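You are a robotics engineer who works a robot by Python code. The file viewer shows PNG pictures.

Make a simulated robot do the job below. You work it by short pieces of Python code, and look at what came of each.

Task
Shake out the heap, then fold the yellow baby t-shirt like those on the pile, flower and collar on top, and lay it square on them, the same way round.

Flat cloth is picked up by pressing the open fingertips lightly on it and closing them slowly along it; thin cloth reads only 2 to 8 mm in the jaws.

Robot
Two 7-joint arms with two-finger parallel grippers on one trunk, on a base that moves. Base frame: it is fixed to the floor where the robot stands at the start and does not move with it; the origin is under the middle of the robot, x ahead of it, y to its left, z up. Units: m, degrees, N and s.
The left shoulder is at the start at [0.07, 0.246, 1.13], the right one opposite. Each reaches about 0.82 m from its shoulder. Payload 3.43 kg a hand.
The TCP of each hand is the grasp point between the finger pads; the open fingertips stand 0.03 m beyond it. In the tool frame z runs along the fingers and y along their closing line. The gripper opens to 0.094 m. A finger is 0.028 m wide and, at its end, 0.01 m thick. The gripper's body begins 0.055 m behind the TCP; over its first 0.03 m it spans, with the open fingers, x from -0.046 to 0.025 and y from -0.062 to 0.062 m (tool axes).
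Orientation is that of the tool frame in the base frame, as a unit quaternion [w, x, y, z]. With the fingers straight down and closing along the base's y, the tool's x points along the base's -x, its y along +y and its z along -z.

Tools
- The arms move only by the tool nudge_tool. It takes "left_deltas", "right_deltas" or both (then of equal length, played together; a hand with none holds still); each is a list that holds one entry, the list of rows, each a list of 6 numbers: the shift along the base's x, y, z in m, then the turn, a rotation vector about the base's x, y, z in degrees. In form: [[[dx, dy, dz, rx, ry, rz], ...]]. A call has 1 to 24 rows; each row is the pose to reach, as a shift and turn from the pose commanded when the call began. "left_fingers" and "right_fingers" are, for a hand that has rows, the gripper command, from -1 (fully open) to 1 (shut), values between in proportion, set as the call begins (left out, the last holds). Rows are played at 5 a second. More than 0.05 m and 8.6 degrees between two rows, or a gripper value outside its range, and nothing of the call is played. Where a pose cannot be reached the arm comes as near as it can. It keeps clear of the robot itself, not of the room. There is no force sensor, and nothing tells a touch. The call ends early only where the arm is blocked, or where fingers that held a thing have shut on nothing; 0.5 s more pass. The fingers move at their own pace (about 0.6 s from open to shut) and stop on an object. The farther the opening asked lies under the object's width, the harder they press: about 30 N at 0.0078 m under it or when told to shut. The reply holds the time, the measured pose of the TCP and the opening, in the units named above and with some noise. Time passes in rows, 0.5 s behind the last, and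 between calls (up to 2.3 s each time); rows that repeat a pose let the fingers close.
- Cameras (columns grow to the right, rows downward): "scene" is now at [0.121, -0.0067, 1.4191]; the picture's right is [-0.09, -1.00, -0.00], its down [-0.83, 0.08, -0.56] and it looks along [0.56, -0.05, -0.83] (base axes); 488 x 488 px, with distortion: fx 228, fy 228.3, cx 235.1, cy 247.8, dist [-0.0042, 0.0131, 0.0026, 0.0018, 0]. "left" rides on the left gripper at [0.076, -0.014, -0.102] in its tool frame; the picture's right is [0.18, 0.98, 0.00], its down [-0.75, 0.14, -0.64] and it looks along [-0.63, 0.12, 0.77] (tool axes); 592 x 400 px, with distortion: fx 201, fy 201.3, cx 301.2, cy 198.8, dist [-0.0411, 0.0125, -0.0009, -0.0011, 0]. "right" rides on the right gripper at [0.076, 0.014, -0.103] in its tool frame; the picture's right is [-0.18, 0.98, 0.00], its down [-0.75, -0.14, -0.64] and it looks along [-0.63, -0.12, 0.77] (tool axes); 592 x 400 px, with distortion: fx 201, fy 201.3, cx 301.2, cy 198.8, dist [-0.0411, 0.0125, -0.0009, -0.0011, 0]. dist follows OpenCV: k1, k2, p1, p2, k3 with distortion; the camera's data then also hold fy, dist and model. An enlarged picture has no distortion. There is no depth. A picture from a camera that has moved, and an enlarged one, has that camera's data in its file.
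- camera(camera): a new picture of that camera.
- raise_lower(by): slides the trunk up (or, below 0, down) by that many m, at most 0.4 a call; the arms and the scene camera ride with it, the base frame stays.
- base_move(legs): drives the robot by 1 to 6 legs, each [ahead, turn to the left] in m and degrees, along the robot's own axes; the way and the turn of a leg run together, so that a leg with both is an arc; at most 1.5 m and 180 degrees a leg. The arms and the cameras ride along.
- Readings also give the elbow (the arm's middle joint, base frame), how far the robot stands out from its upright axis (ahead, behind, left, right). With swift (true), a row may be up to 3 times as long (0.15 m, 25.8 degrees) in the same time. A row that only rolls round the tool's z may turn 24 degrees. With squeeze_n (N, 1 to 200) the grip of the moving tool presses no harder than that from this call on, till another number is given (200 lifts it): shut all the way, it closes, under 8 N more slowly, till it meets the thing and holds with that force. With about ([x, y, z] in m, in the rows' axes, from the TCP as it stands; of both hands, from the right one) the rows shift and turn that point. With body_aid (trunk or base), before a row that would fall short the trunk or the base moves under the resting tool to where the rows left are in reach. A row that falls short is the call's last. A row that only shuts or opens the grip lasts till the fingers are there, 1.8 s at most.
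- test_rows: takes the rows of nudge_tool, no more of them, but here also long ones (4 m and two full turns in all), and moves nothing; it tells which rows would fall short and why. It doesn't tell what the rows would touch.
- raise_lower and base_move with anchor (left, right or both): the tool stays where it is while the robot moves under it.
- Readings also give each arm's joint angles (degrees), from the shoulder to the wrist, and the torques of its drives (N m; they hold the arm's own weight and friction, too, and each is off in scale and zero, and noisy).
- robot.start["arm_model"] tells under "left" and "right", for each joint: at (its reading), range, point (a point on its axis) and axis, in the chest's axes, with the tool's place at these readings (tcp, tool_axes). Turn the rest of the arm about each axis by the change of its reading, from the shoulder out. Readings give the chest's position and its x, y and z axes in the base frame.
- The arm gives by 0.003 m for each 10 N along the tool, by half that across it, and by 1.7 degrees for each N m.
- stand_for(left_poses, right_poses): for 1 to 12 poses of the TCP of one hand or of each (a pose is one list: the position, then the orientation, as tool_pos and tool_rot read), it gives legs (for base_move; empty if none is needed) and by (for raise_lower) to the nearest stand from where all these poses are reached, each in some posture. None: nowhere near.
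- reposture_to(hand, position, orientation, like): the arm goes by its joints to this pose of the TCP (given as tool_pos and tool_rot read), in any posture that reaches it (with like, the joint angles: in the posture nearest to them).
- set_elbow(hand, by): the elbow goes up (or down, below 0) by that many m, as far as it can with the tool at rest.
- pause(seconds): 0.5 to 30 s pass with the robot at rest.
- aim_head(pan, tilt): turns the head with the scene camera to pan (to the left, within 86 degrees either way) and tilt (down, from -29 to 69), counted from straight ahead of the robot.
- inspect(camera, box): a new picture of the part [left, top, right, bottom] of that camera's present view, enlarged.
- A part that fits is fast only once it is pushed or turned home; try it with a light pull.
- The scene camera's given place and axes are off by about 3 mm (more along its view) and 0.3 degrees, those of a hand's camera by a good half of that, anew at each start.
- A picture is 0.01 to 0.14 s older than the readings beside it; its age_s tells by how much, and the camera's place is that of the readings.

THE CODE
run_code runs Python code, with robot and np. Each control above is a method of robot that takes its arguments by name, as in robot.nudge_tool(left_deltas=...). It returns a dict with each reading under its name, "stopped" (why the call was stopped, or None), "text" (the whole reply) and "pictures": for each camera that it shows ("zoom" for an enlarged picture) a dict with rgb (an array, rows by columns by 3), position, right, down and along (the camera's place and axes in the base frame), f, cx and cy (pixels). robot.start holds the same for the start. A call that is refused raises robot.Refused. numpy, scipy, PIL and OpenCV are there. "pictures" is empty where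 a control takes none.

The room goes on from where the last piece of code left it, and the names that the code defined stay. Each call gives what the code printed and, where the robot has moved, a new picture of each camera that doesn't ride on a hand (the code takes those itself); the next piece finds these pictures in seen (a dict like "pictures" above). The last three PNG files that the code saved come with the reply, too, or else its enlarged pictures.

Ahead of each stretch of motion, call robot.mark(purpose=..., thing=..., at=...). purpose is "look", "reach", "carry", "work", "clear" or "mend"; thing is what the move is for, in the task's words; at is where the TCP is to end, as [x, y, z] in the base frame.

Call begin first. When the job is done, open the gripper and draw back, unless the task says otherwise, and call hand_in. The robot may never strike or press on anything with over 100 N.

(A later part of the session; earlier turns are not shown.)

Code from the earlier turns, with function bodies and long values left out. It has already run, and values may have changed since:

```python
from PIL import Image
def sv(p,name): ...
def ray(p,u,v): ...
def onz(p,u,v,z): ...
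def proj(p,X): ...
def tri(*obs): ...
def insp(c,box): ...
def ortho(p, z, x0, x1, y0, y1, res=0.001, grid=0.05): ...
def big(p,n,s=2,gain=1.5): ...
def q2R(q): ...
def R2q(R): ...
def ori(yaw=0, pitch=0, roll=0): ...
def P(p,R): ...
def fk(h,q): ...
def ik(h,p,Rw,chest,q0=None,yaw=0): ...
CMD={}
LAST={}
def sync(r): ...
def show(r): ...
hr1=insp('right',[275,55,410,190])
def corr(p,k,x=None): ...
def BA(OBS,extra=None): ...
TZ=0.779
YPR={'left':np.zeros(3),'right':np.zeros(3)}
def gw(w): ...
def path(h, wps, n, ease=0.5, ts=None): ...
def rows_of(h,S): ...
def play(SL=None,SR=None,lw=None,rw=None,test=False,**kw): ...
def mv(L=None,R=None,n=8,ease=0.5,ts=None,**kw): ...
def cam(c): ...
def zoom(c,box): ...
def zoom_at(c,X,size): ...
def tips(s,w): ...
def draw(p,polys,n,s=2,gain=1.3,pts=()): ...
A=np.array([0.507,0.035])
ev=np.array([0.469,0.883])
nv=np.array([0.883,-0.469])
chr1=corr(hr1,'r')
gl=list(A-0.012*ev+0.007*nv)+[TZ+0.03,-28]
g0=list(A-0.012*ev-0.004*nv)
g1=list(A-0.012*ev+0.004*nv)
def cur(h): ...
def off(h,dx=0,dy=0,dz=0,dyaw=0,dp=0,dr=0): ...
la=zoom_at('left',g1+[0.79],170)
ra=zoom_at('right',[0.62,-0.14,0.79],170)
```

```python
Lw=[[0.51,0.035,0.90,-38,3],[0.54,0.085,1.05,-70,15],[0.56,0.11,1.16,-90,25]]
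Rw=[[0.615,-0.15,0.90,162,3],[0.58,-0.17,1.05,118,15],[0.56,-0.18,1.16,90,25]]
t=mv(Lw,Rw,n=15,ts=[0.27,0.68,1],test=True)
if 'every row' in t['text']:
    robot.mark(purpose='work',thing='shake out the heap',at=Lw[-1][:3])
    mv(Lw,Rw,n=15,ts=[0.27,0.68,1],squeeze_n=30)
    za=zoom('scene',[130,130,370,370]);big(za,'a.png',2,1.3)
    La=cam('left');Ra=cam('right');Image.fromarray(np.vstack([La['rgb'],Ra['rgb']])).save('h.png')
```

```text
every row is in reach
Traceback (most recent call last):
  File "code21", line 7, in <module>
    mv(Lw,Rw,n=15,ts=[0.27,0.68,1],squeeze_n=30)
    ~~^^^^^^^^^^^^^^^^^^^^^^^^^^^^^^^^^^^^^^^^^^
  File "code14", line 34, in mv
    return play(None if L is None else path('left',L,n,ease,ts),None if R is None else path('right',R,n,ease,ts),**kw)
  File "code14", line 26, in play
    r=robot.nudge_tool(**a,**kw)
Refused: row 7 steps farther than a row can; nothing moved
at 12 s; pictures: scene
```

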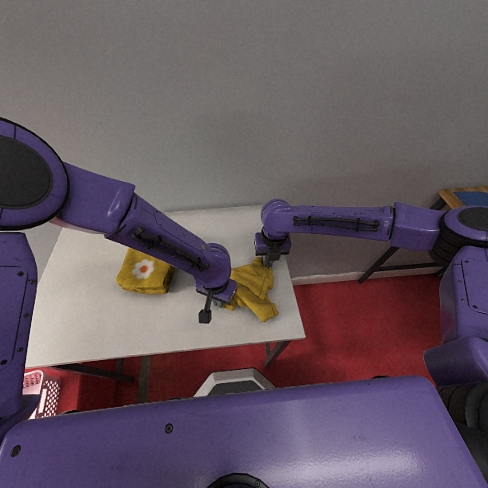

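```python
def okrows(h,S,dm=0.049,am=8.4):
    W=np.vstack([cur(h),S])
    for a_,b_ in zip(W[:-1],W[1:]):
        if np.linalg.norm(a_[:3]-b_[:3])>dm or np.degrees((ori(*a_[3:])*ori(*b_[3:]).inv()).magnitude())>am: return False
    return True
def mv(L=None,R=None,n=8,ease=0.5,ts=None,**kw):
    while True:
        SL=None if L is None else path('left',L,n,ease,ts);SR=None if R is None else path('right',R,n,ease,ts)
        if (SL is None or okrows('left',SL)) and (SR is None or okrows('right',SR)): break
        n+=1
        if n>24: raise ValueError('too long')
    return play(SL,SR,**kw)
robot.mark(purpose='work',thing='shake out the heap',at=Lw[-1][:3])
mv(Lw,Rw,n=16,ts=[0.27,0.68,1],squeeze_n=30)
za=zoom('scene',[130,130,370,370]);big(za,'a.png',2,1.3)
La=cam('left');Ra=cam('right');Image.fromarray(np.vstack([La['rgb'],Ra['rgb']])).save('h.png')
```

```text
t 16.1 stopped None
left [0.5609, 0.1101, 1.1593] ypr [-89.9  24.9   0.1] w 0.0033 err [ 0.0009  0.0001 -0.0007] q [143.0, 48.9, 63.5, 110.2, -13.6, -87.9, -11.2] tq [12.43, -3.58, 5.9, -5.44, 0.26, 0.54, -0.03]
right [0.5609, -0.1797, 1.16] ypr [90.3 25.  -0.1] w 0.0033 err [0.0009 0.0003 0.    ] q [134.3, 61.7, 73.6, 110.9, -14.7, -102.2, -7.5] tq [10.75, -3.51, 6.78, -3.67, 0.15, 0.29, -0.01]
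at 17 s; pictures: scene, a.png, h.png
```

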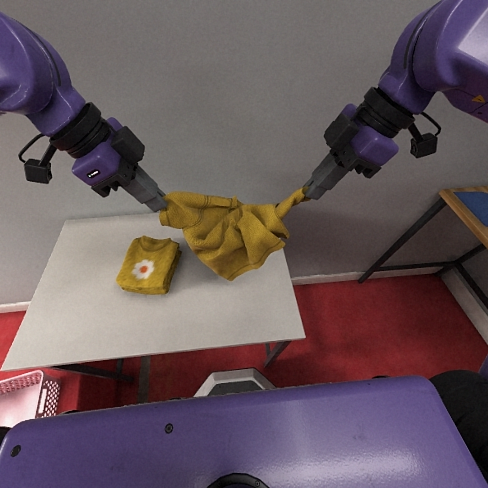

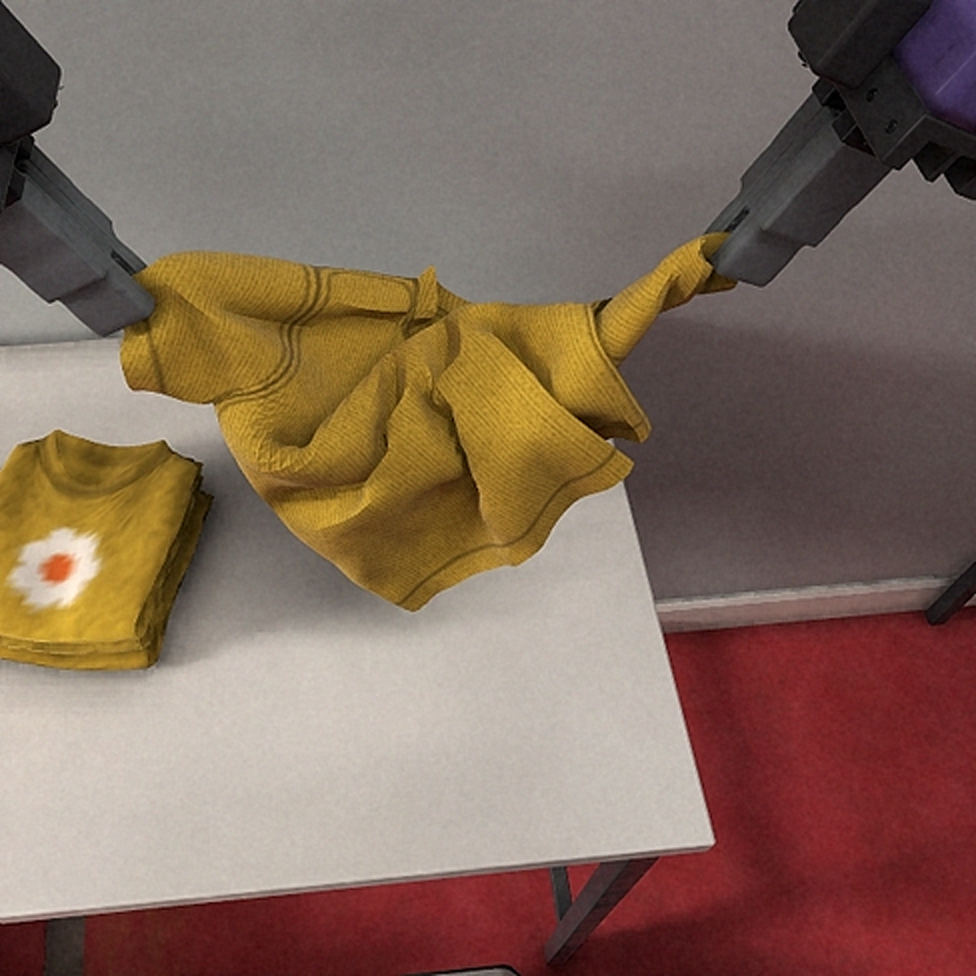

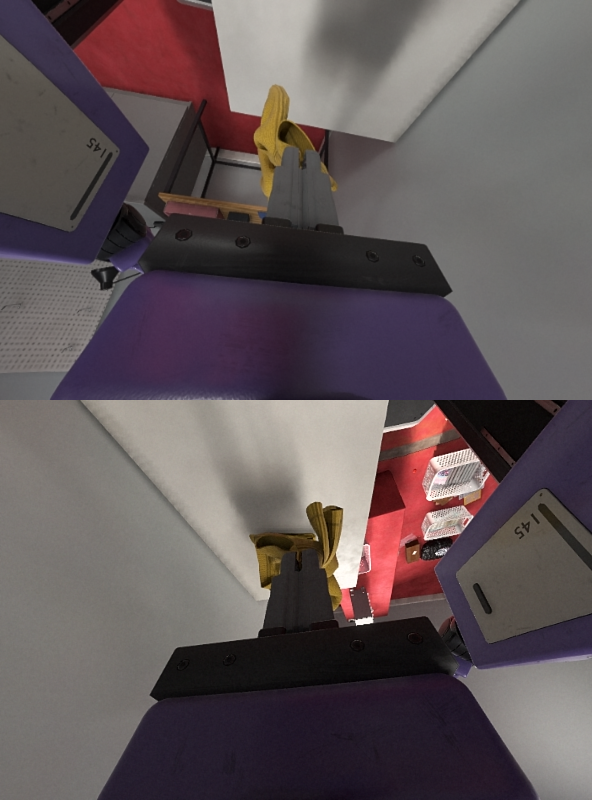

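```python
za=zoom('scene',[150,160,260,270]);big(za,'a.png',2,1.4)
zb=zoom('scene',[215,170,325,280]);big(zb,'b.png',2,1.4)
zl=zoom('left',[210,70,390,210]);zr=zoom('right',[210,85,390,225])
Image.fromarray(np.clip(np.vstack([zl['rgb'],zr['rgb']])*1.5,0,255).astype(np.uint8)).resize((888,1197)).save('c.png')
```

```text
at 17 s; pictures: a.png, b.png, c.png
```

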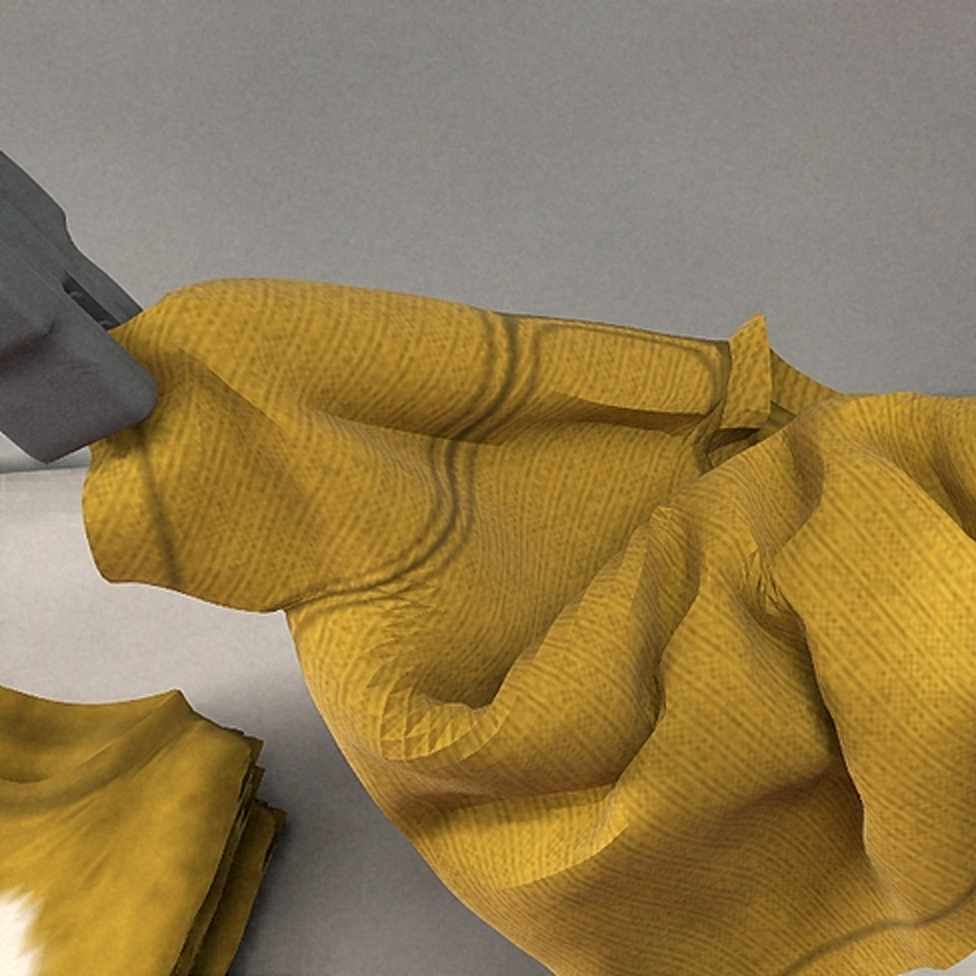

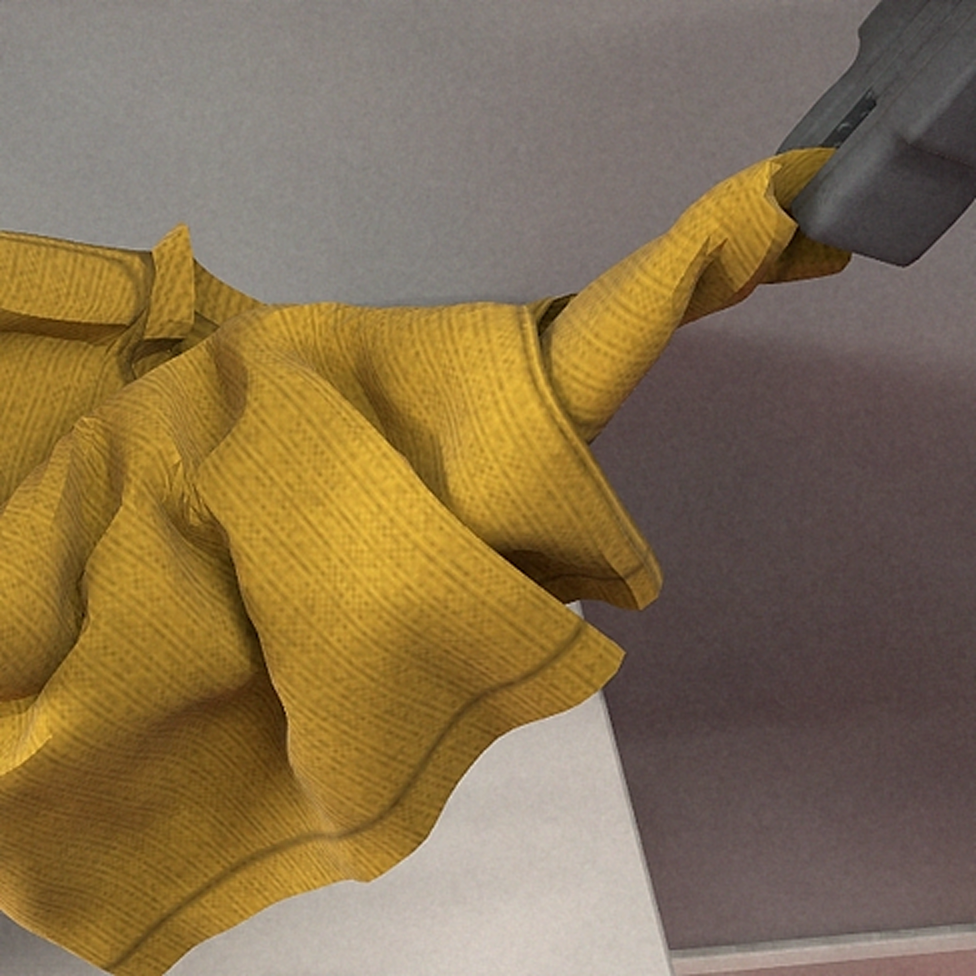

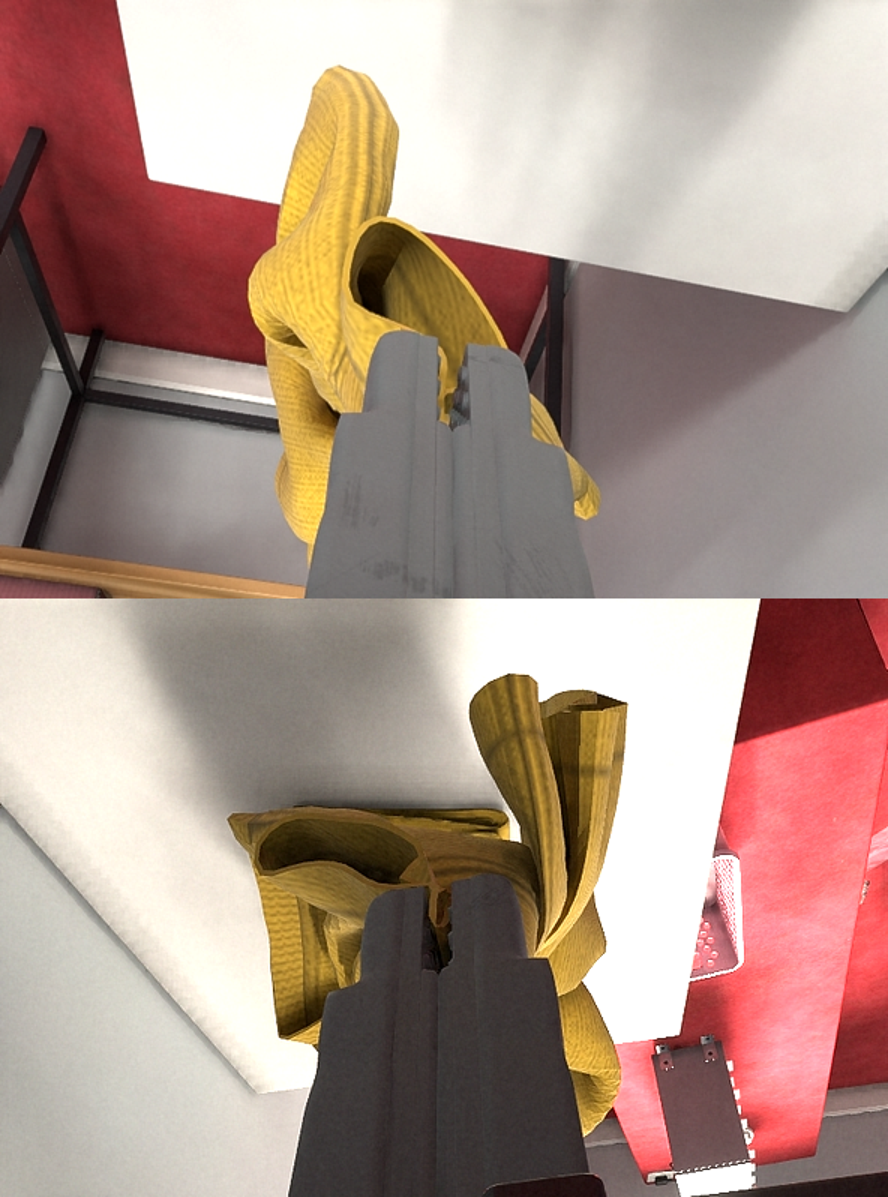

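```python
Lw=[[0.56,0.04,1.25,-90,40]];Rw=[[0.56,-0.22,1.17,90,40]]
t=mv(Lw,Rw,n=6,test=True)
if 'every row' in t['text']:
    robot.mark(purpose='work',thing='shake out the heap',at=Lw[-1][:3])
    mv(Lw,Rw,n=6)
    dz=[0,0,0,0,0.07,0.07,-0.02,-0.02,0.07,0.07,-0.02,-0.02,0.07,0.07,0,0]
    SL=np.array([off('left',dz=d) for d in dz])
    SR=np.vstack([[cur('right')]*2,path('right',[[0.55,-0.27,1.08,90,60]],14)])
    t=play(SL,SR,test=True)
    if 'every row' in t['text']:
        play(SL,SR,rw=0.07,swift=True)
    za=zoom('scene',[130,130,330,330]);big(za,'a.png',2,1.3)
    La=cam('left');Ra=cam('right');Image.fromarray(np.vstack([La['rgb'],Ra['rgb']])).save('h.png')
```

```text
every row is in reach
t 18.3 stopped None
left [0.5613, 0.0401, 1.2492] ypr [-90.   40.    0.4] w 0.0033 err [ 0.0013  0.0001 -0.0008] q [141.8, 42.2, 72.3, 100.5, -4.8, -80.6, -12.4] tq [12.23, -2.42, 5.93, -5.21, 0.24, 0.92, -0.04]
right [0.5612, -0.2205, 1.1701] ypr [90.3 39.9 -0.2] w 0.0033 err [ 0.0012 -0.0005  0.0001] q [131.7, 73.4, 74.5, 110.2, -9.2, -99.2, -18.1] tq [9.06, -4.7, 6.96, -3.34, 0.5, 0.36, -0.05]
every row is in reach
t 22.6 stopped None
left [0.5609, 0.0401, 1.2493] ypr [-90.   39.9   0.3] w 0.0033 err [ 0.0009  0.0001 -0.0007] q [141.8, 42.2, 72.4, 100.6, -4.9, -80.7, -12.3] tq [13.08, -2.0, 5.65, -5.7, 0.35, 0.76, -0.1]
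right [0.5511, -0.2699, 1.0798] ypr [90.3 60.1 -0.2] w 0.0707 err [ 0.0011  0.0001 -0.0002] q [121.2, 91.5, 66.5, 114.1, -5.6, -88.4, -45.9] tq [7.44, -5.0, 7.19, -0.48, 0.82, 0.43, -0.07]
at 23 s; pictures: scene, a.png, h.png
```

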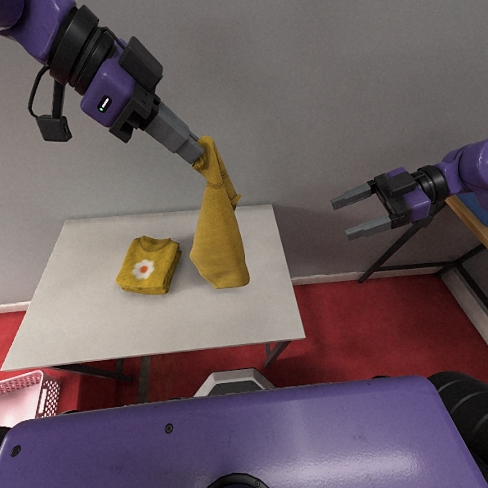

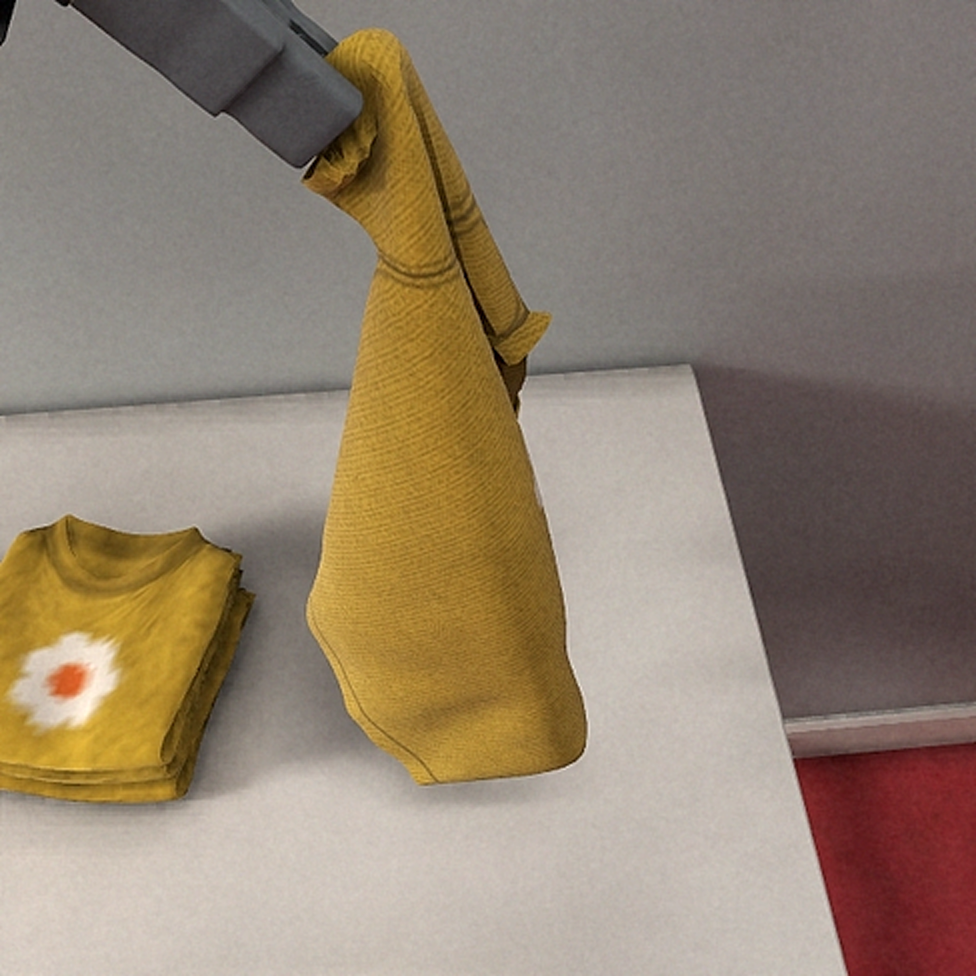

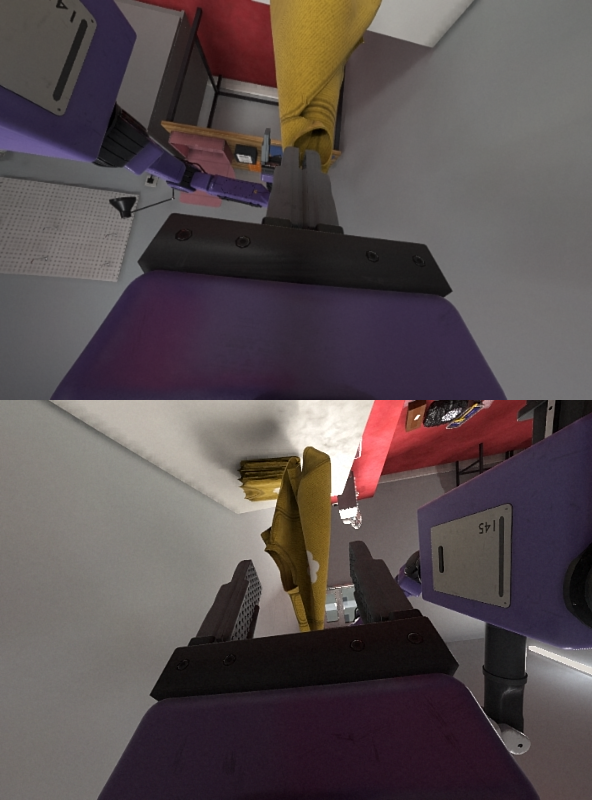

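```python
zr=zoom('right',[240,35,360,240]); print(zr['rgb'].shape)
im=np.clip(zr['rgb'][::-1,::-1].astype(float)*1.8,0,255).astype(np.uint8)
zr1=zoom('right',[230,40,380,141]);zr2=zoom('right',[230,115,380,216])
big(zr1,'a.png',2,1.8);big(zr2,'b.png',2,1.8)
zs=zoom('scene',[185,170,285,295]);big(zs,'c.png',2,1.4)
```

```text
(399, 592, 3)
at 27 s; pictures: a.png, b.png, c.png
```

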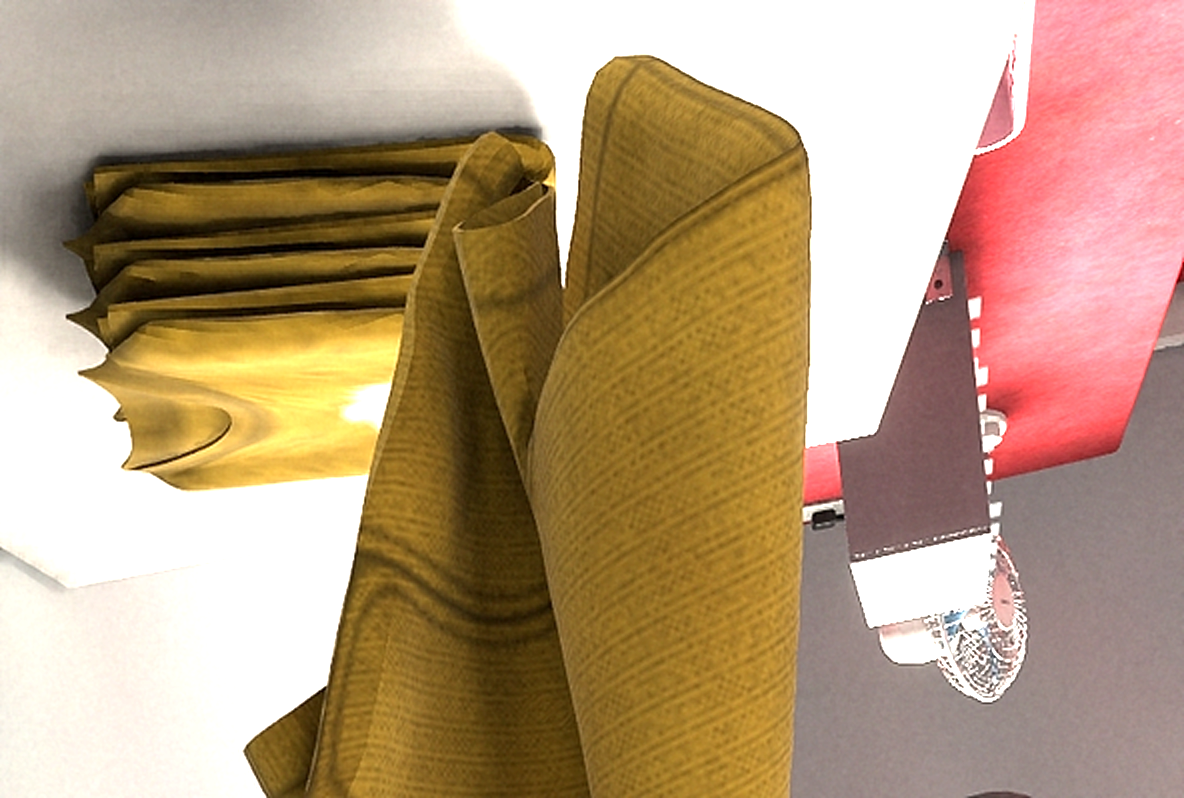

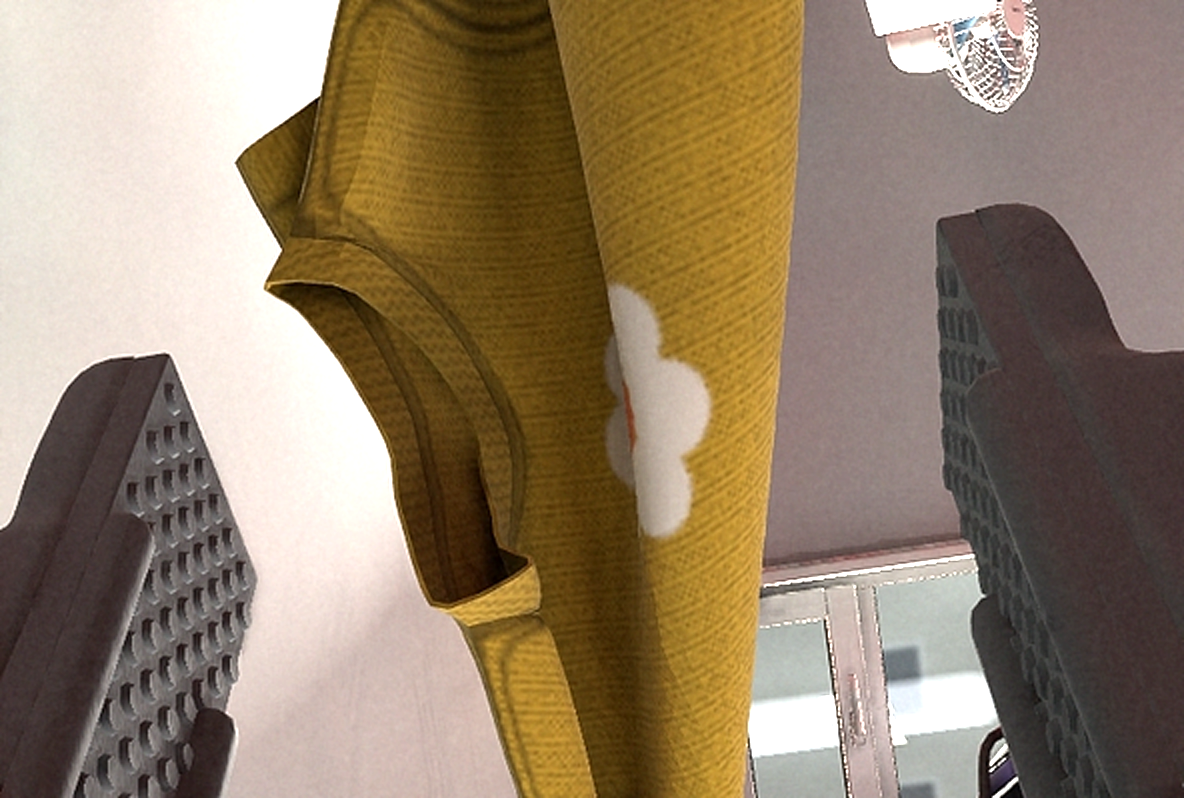

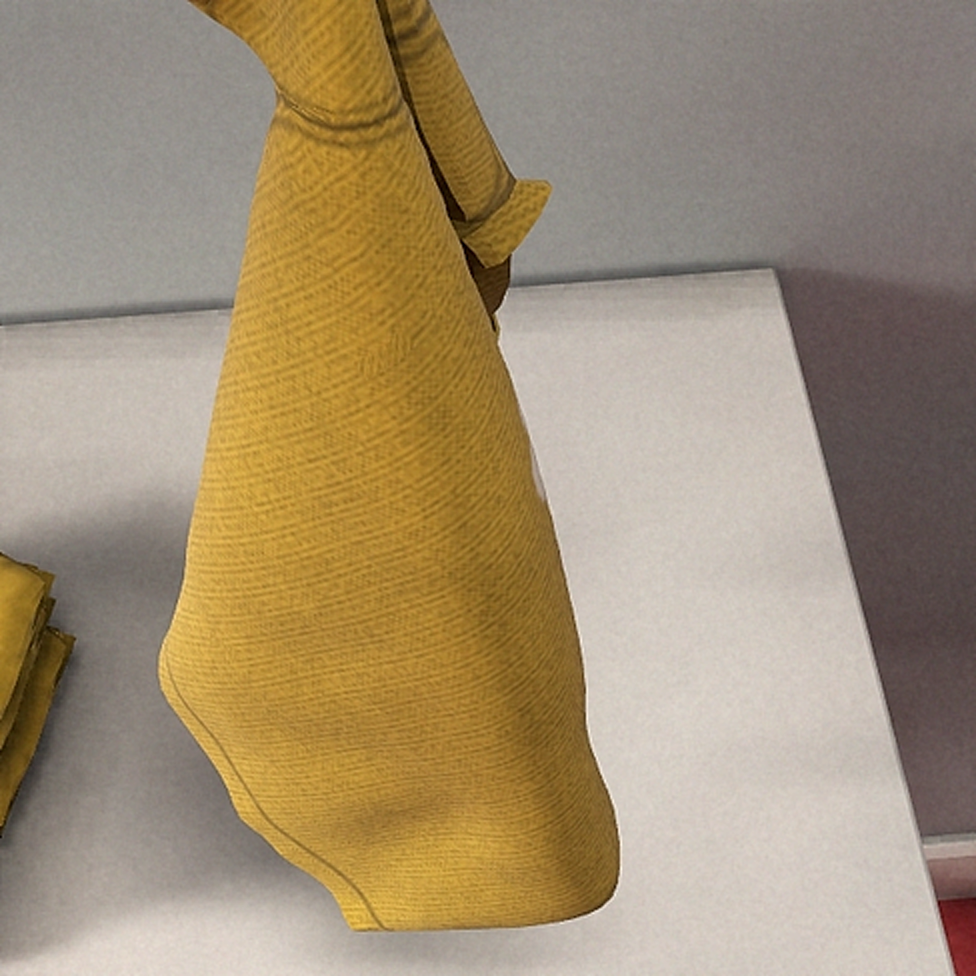

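```python
print('neck up',tri((zs,275,91.5),(zr2,437/2,605/2)),tri((zs,275,91.5),(zr2,528/2,562/2)))
print('neck low',tri((zs,249,166),(zr2,134,143.5)))
print('bottom',tri((zs,610/2,900/2),(zr1,803/2,145/2)),tri((zs,352/2,930/2),(zr1,610/2,62/2)))
for nm,uv in(('shoulder',(358,535)),('slv top',(490,135)),('slv under',(457,228)),('hemL',(245,748))):
    o,r_=ray(zr1,uv[0]/2,uv[1]/2)
    print(nm,[ (o+r_*(y-o[1])/r_[1]).round(3) for y in(-0.04,-0.02,0,0.02,0.04,0.06)])
zl=zoom('left',[240,0,420,122]);big(zl,'a.png',2,1.6)
```

```text
neck up (array([ 0.60463846, -0.05236531,  1.1049552 ]), [0.0007, 0.0007]) (array([ 0.58960968, -0.04958375,  1.10584139]), [0.0089, 0.0089])
neck low (array([ 0.63070095, -0.04165962,  1.02740916]), [0.0035, 0.0035])
bottom (array([ 0.49600495, -0.06218114,  0.91131509]), [0.002, 0.002]) (array([0.52696242, 0.02163594, 0.84473381]), [0.005, 0.005])
shoulder [array([ 0.601, -0.04 ,  0.961]), array([ 0.605, -0.02 ,  0.955]), array([0.608, 0.   , 0.949]), array([0.612, 0.02 , 0.943]), array([0.615, 0.04 , 0.938]), array([0.619, 0.06 , 0.932])]
slv top [array([ 0.559, -0.04 ,  0.888]), array([ 0.561, -0.02 ,  0.878]), array([0.562, 0.   , 0.868]), array([0.563, 0.02 , 0.858]), array([0.564, 0.04 , 0.848]), array([0.565, 0.06 , 0.838])]
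slv under [array([ 0.569, -0.04 ,  0.904]), array([ 0.571, -0.02 ,  0.895]), array([0.573, 0.   , 0.886]), array([0.574, 0.02 , 0.877]), array([0.576, 0.04 , 0.868]), array([0.578, 0.06 , 0.859])]
hemL [array([ 0.635, -0.04 ,  1.001]), array([ 0.641, -0.02 ,  0.998]), array([0.646, 0.   , 0.994]), array([0.652, 0.02 , 0.991]), array([0.657, 0.04 , 0.987]), array([0.663, 0.06 , 0.984])]
at 27 s; pictures: a.png
```

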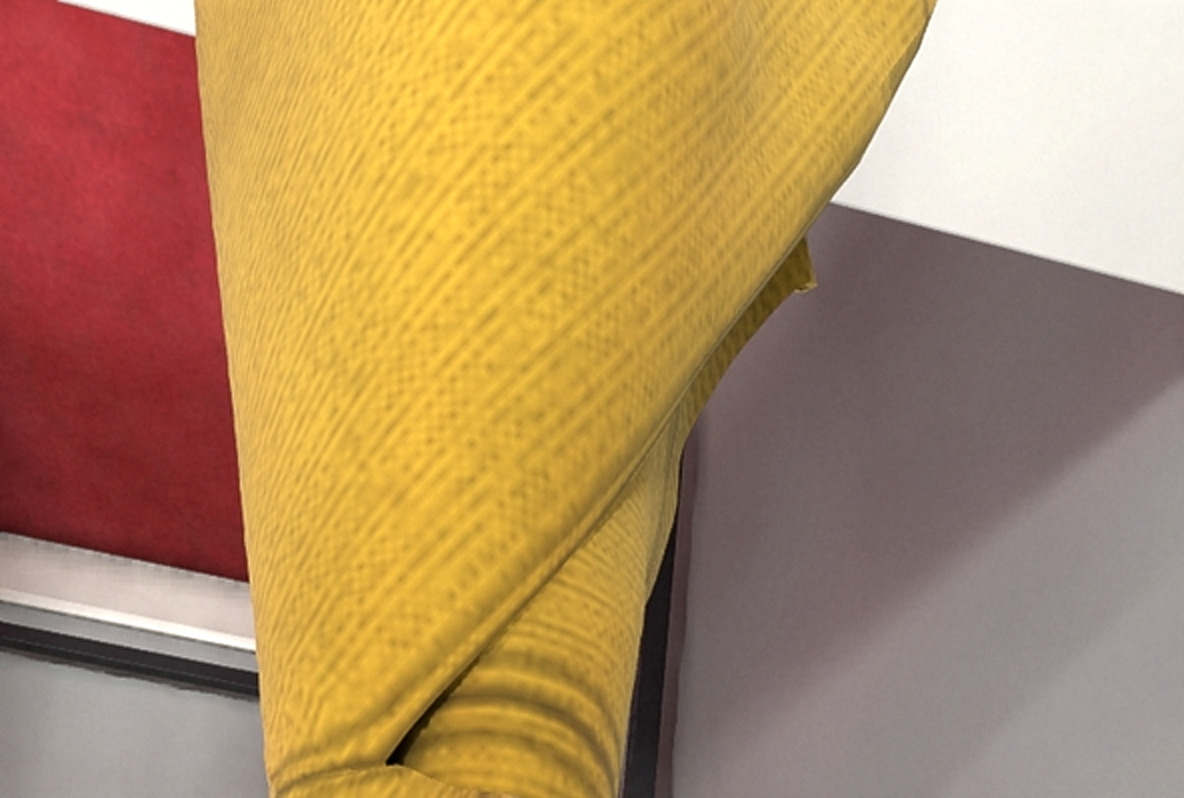

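```python
print('neck low',tri((zl,816/2,287/2),(zr2,134,143.5)))
za_=zoom('scene',[185,170,285,295]); zr3=zoom('right',[230,115,380,216])
print('moved?',np.abs(za_['rgb'].astype(int)-zs['rgb']).mean(),np.abs(zr3['rgb'].astype(int)-zr2['rgb']).mean())
ch=np.array(LAST['chest position']);print(ch)
for yaw in(110,130,150):
  for pit in(30,45,60,80):
    q,e_,a_=ik('right',[0.61,-0.03,0.96],ori(yaw,pit),ch,LAST['right_joint angles']);print(yaw,pit,q.round(0),round(e_,1),round(a_,1))
```

```text
neck low (array([ 0.6334381 , -0.03778616,  1.02893256]), [0.001, 0.001])
moved? 4.438152266415838 2.6897099166836007
[ 1.4120e-01 -1.0000e-04  1.1304e+00]
110 30 [109.  34.  66.  99. -31. -68. -42.] 0.0 0.0
110 45 [102.  40.  69.  98. -20. -65. -56.] 0.0 0.0
110 60 [ 94.  43.  73.  95.  -8. -65. -69.] 0.0 0.0
110 80 [ 82.  43.  79.  90.  11. -71. -84.] 0.0 0.0
130 30 [105.  29.  70.  91. -22. -83. -57.] 0.0 0.0
130 45 [ 99.  31.  72.  85. -10. -87. -65.] 0.0 0.0
130 60 [ 92.  32.  75.  80.   3. -92. -71.] 0.0 0.0
130 80 [  82.   30.   80.   71.   21. -103.  -73.] 0.0 0.0
150 30 [103.  23.  72.  82. -16. -99. -69.] 0.0 0.0
150 45 [  97.   22.   73.   73.   -1. -109.  -71.] 0.0 0.0
150 60 [  90.   19.   75.   63.   15. -121.  -68.] 0.0 0.0
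150 80 [  81.   14.   79.   50.   40. -141.  -56.] 0.0 0.0
at 27 s; pictures: 085_zoom.png, 086_zoom.png
```

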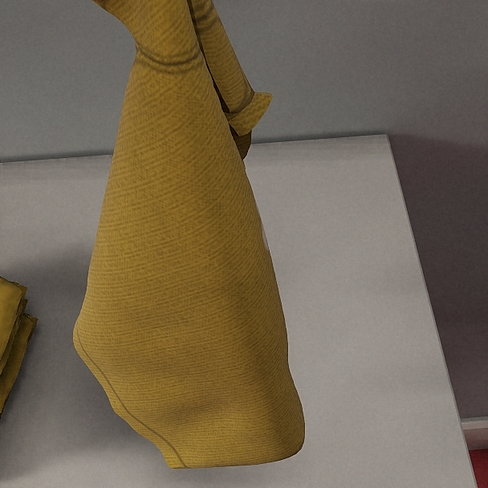

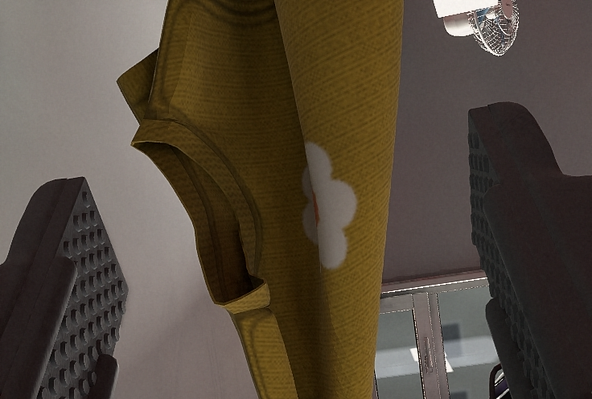

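```python
Rw=[[0.63,-0.17,1.02,112,68],[0.65,-0.086,0.977,130,75]]
robot.mark(purpose='reach',thing='free shoulder of the yellow baby t-shirt',at=Rw[-1][:3])
mv(None,Rw,n=9,rw=0.05)
rc=zoom_at('right',[0.603,-0.03,0.958],230);big(rc,'a.png',2,1.6)
```

```text
t 29.7 stopped None
left [0.5607, 0.04, 1.2495] ypr [-90.   40.    0.4] w 0.0033 err [ 0.0007  0.     -0.0005] q [141.8, 42.1, 72.4, 100.5, -4.8, -80.7, -12.3] tq [12.48, -1.73, 5.73, -5.48, 0.31, 0.84, -0.05]
right [0.6508, -0.086, 0.977] ypr [130.   74.9   0.3] w 0.0503 err [0.0008 0.     0.    ] q [90.5, 29.0, 69.3, 61.1, 32.0, -116.2, -70.8] tq [17.6, -0.06, 6.25, -2.05, 0.88, 0.19, -0.13]
at 30 s; pictures: scene, a.png
```

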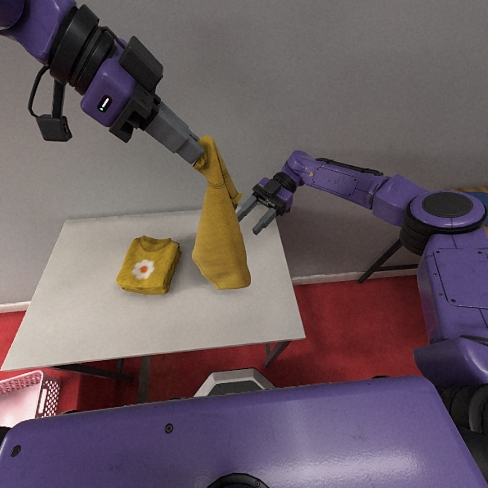

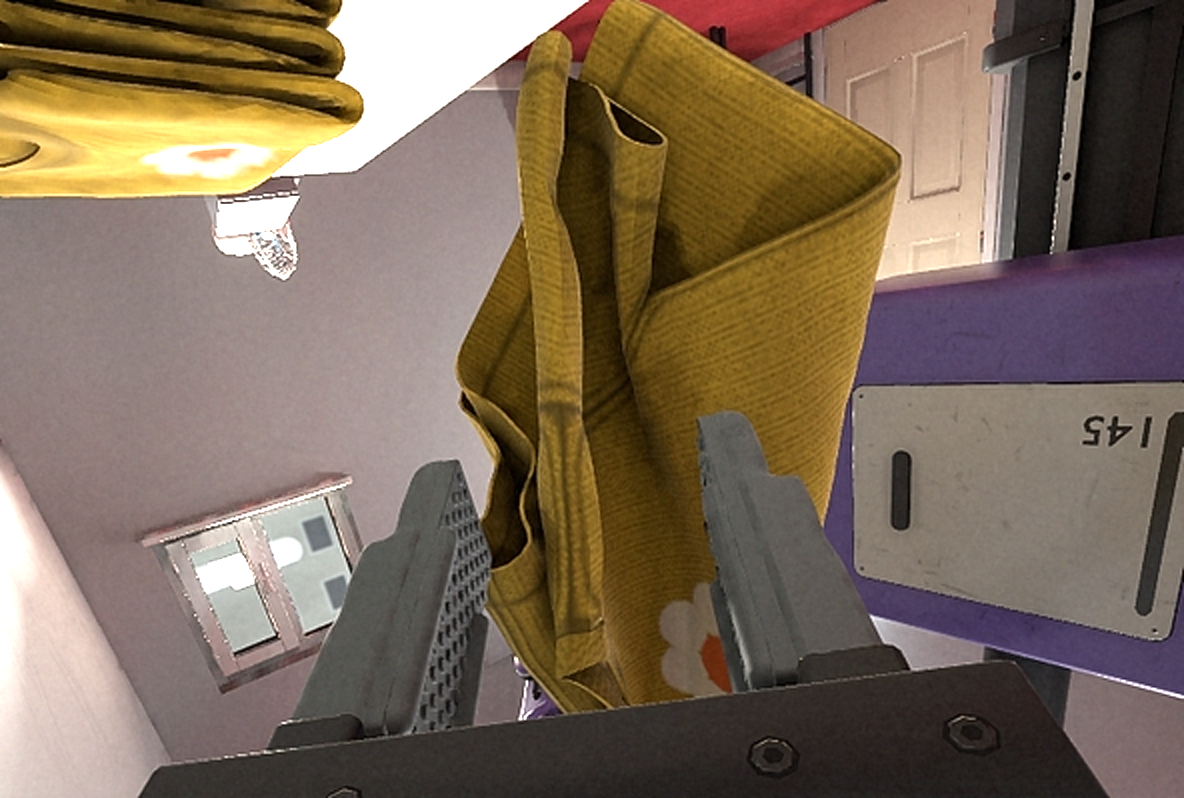

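```python
Sh,e_=tri((rc,555/2,400/2),(zr1,358/2,545/2));print(Sh,e_)
print('sleeve top',tri((rc,552/2,32/2),(zr1,490/2,135/2)))
print('neck',tri((rc,566/2,676/2),(zr2,134,143.5)))
print('under',tri((rc,666/2,142/2),(zr1,457/2,228/2)))
print('hem R',tri((rc,618/2,0),(zr1,625/2,57/2)),'hemL',tri((rc,457/2,375/2),(zr1,245/2,748/2)))
zt=ori(130,75).apply([0,0,1]);gR=list(Sh-0.009*zt)+[130,75]
draw(rc,tips(gR,0.05),'a.png',1.5,1.6,pts=[Sh])
```

```text
[ 0.60565823 -0.01686845  0.95587285] [0.0003, 0.0003]
sleeve top (array([0.56234254, 0.01394584, 0.85940034]), [0.0015, 0.0015])
neck (array([ 0.63386481, -0.037581  ,  1.02877042]), [0.0008, 0.0008])
under (array([ 0.56928752, -0.0350399 ,  0.89943368]), [0.002, 0.002])
hem R (array([0.52757556, 0.02104142, 0.84668402]), [0.0005, 0.0005]) hemL (array([ 0.63731168, -0.00351395,  0.96890939]), [0.0269, 0.0269])
at 30 s; pictures: a.png
```

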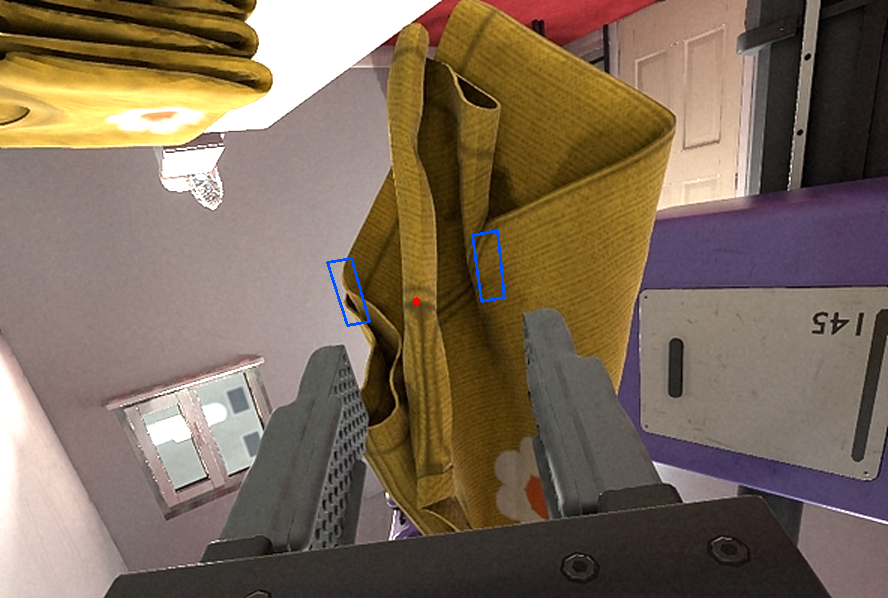

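```python
gR=list(Sh-0.011*zt+np.array([0.0015,0.001,0]))+[130,75]
robot.mark(purpose='reach',thing='free shoulder of the yellow baby t-shirt',at=gR[:3])
mv(None,[list(np.array(gR[:3])-0.035*zt)+[130,75],gR],n=6,ease=0.7,rw=0.034)
rc=zoom_at('right',Sh,200);big(rc,'a.png',1.5,1.6)
play(None,np.array([cur('right')]*2),rw=0,squeeze_n=30)
rc=zoom_at('right',Sh,200);big(rc,'b.png',1.5,1.6)
```

```text
t 31.4 stopped None
left [0.5607, 0.04, 1.2495] ypr [-90.   40.    0.4] w 0.0033 err [ 0.0007  0.     -0.0005] q [141.8, 42.1, 72.4, 100.5, -4.8, -80.7, -12.3] tq [12.45, -2.2, 5.99, -5.51, 0.25, 0.94, -0.12]
right [0.6154, -0.0241, 0.9585] ypr [1.301e+02 7.500e+01 1.000e-01] w 0.0344 err [ 0.0014 -0.0001 -0.0002] q [90.3, 27.3, 68.2, 71.0, 24.8, -99.7, -78.5] tq [16.99, 0.73, 6.76, -1.27, 0.79, 0.07, -0.09]
t 32.2 stopped None
left [0.5608, 0.04, 1.2495] ypr [-90.   40.    0.4] w 0.0033 err [ 0.0008  0.     -0.0005] q [141.8, 42.2, 72.4, 100.5, -4.8, -80.7, -12.3] tq [12.3, -1.89, 5.67, -5.88, 0.34, 0.88, -0.04]
right [0.6155, -0.0242, 0.9582] ypr [129.7  75.    0.4] w 0.0056 err [ 0.0015 -0.0002 -0.0005] q [90.2, 27.3, 68.2, 71.0, 24.8, -99.7, -78.5] tq [17.27, -0.18, 6.95, -1.27, 0.96, -0.03, -0.04]
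at 32 s; pictures: scene, a.png, b.png
```

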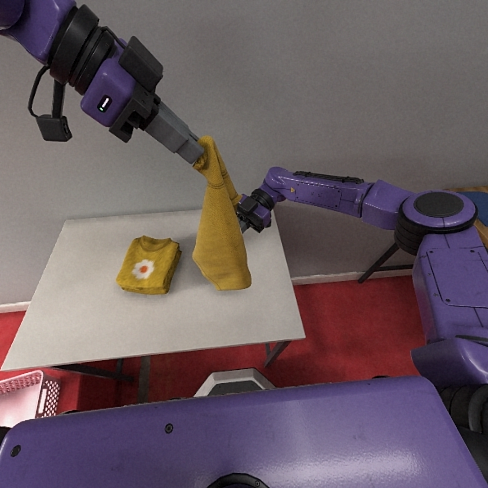

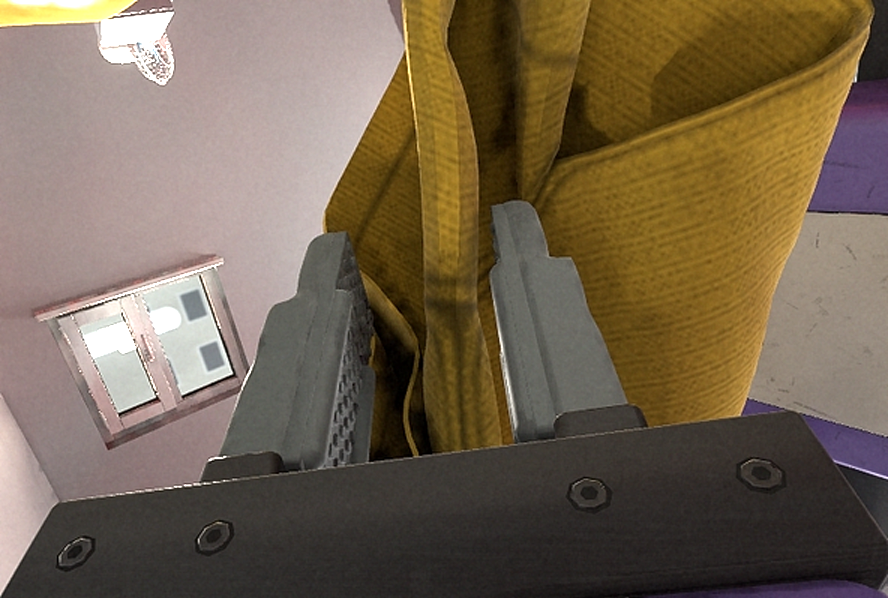

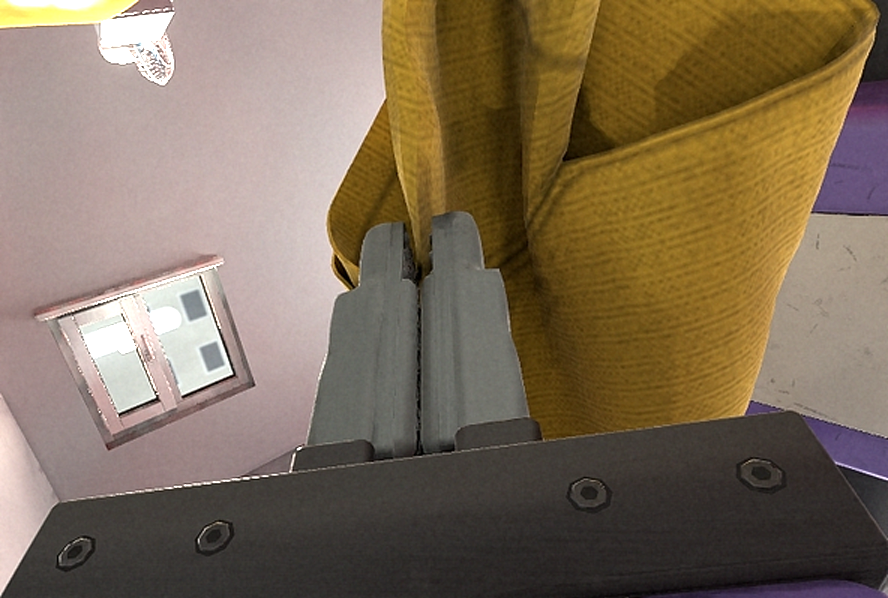

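```python
GO=0.022
def grip(h): return CMD[h][0]+CMD[h][1].apply([0,0,GO])
def tcp(g,yaw,pitch=0,roll=0): return list(np.array(g)-ori(yaw,pitch,roll).apply([0,0,GO]))+[yaw,pitch,roll]
gl0,gr0=grip('left'),grip('right');print(gl0,gr0,np.linalg.norm(gl0-gr0))
gl1=np.array([0.56,0.125,1.105]);gr1=np.array([0.56,-0.16,1.17])
Lw=[];Rw=[]
for s in(0.25,0.5,0.75,1):
    m=(1-s)*(gl0+gr0)/2+s*(gl1+gr1)/2; d_=(1-s)*(gl0-gr0)+s*(gl1-gr1); d_=d_/np.linalg.norm(d_)*(0.275 if s<1 else 0.292)
    Lw.append(tcp(m+d_/2,-90,40-15*s));Rw.append(tcp(m-d_/2,130-40*min(1,s*1.3),75-65*s))
print(np.round(Lw,3),np.round(Rw,3))
t=mv(Lw,Rw,n=14,ts=[.25,.5,.75,1],test=True)
if 'every row' in t['text']:
    robot.mark(purpose='work',thing='shake out the yellow baby t-shirt',at=Rw[-1][:3])
    mv(Lw,Rw,n=14,ts=[.25,.5,.75,1])
    za=zoom('scene',[130,130,360,360]);big(za,'a.png',2,1.3)
    La=cam('left');Ra=cam('right');Image.fromarray(np.vstack([La['rgb'],Ra['rgb']])).save('h.png')
```

```text
[0.56       0.02585867 1.23314702] [ 0.60032849 -0.00772909  0.95302584] 0.2849954420542107
[[ 5.560e-01  7.600e-02  1.244e+00 -9.000e+01  3.625e+01  0.000e+00]
 [ 5.560e-01  1.210e-01  1.210e+00 -9.000e+01  3.250e+01  0.000e+00]
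 [ 5.590e-01  1.360e-01  1.159e+00 -9.000e+01  2.875e+01  0.000e+00]
 [ 5.600e-01  1.340e-01  1.125e+00 -9.000e+01  2.500e+01  0.000e+00]] [[ 6.030e-01 -7.500e-02  9.940e-01  1.170e+02  5.875e+01  0.000e+00]
 [ 5.880e-01 -1.320e-01  1.055e+00  1.040e+02  4.250e+01  0.000e+00]
 [ 5.710e-01 -1.570e-01  1.133e+00  9.100e+01  2.625e+01  0.000e+00]
 [ 5.600e-01 -1.640e-01  1.192e+00  9.000e+01  1.000e+01  0.000e+00]]
every row is in reach
t 38.1 stopped None
left [0.5608, 0.1342, 1.1242] ypr [-89.8  25.2   0.2] w 0.0033 err [ 0.0008  0.0001 -0.0008] q [140.4, 55.0, 61.9, 114.9, -19.2, -86.0, -13.2] tq [12.09, -3.49, 5.94, -4.06, 0.07, 0.67, -0.04]
right [0.561, -0.1634, 1.1916] ypr [90.2 10.2  0.1] w 0.0056 err [ 0.001   0.0003 -0.    ] q [156.2, 42.8, 52.5, 104.0, -4.2, -105.4, -9.8] tq [10.66, -3.08, 5.39, -6.18, 0.2, -0.14, -0.02]
at 39 s; pictures: scene, a.png, h.png
```

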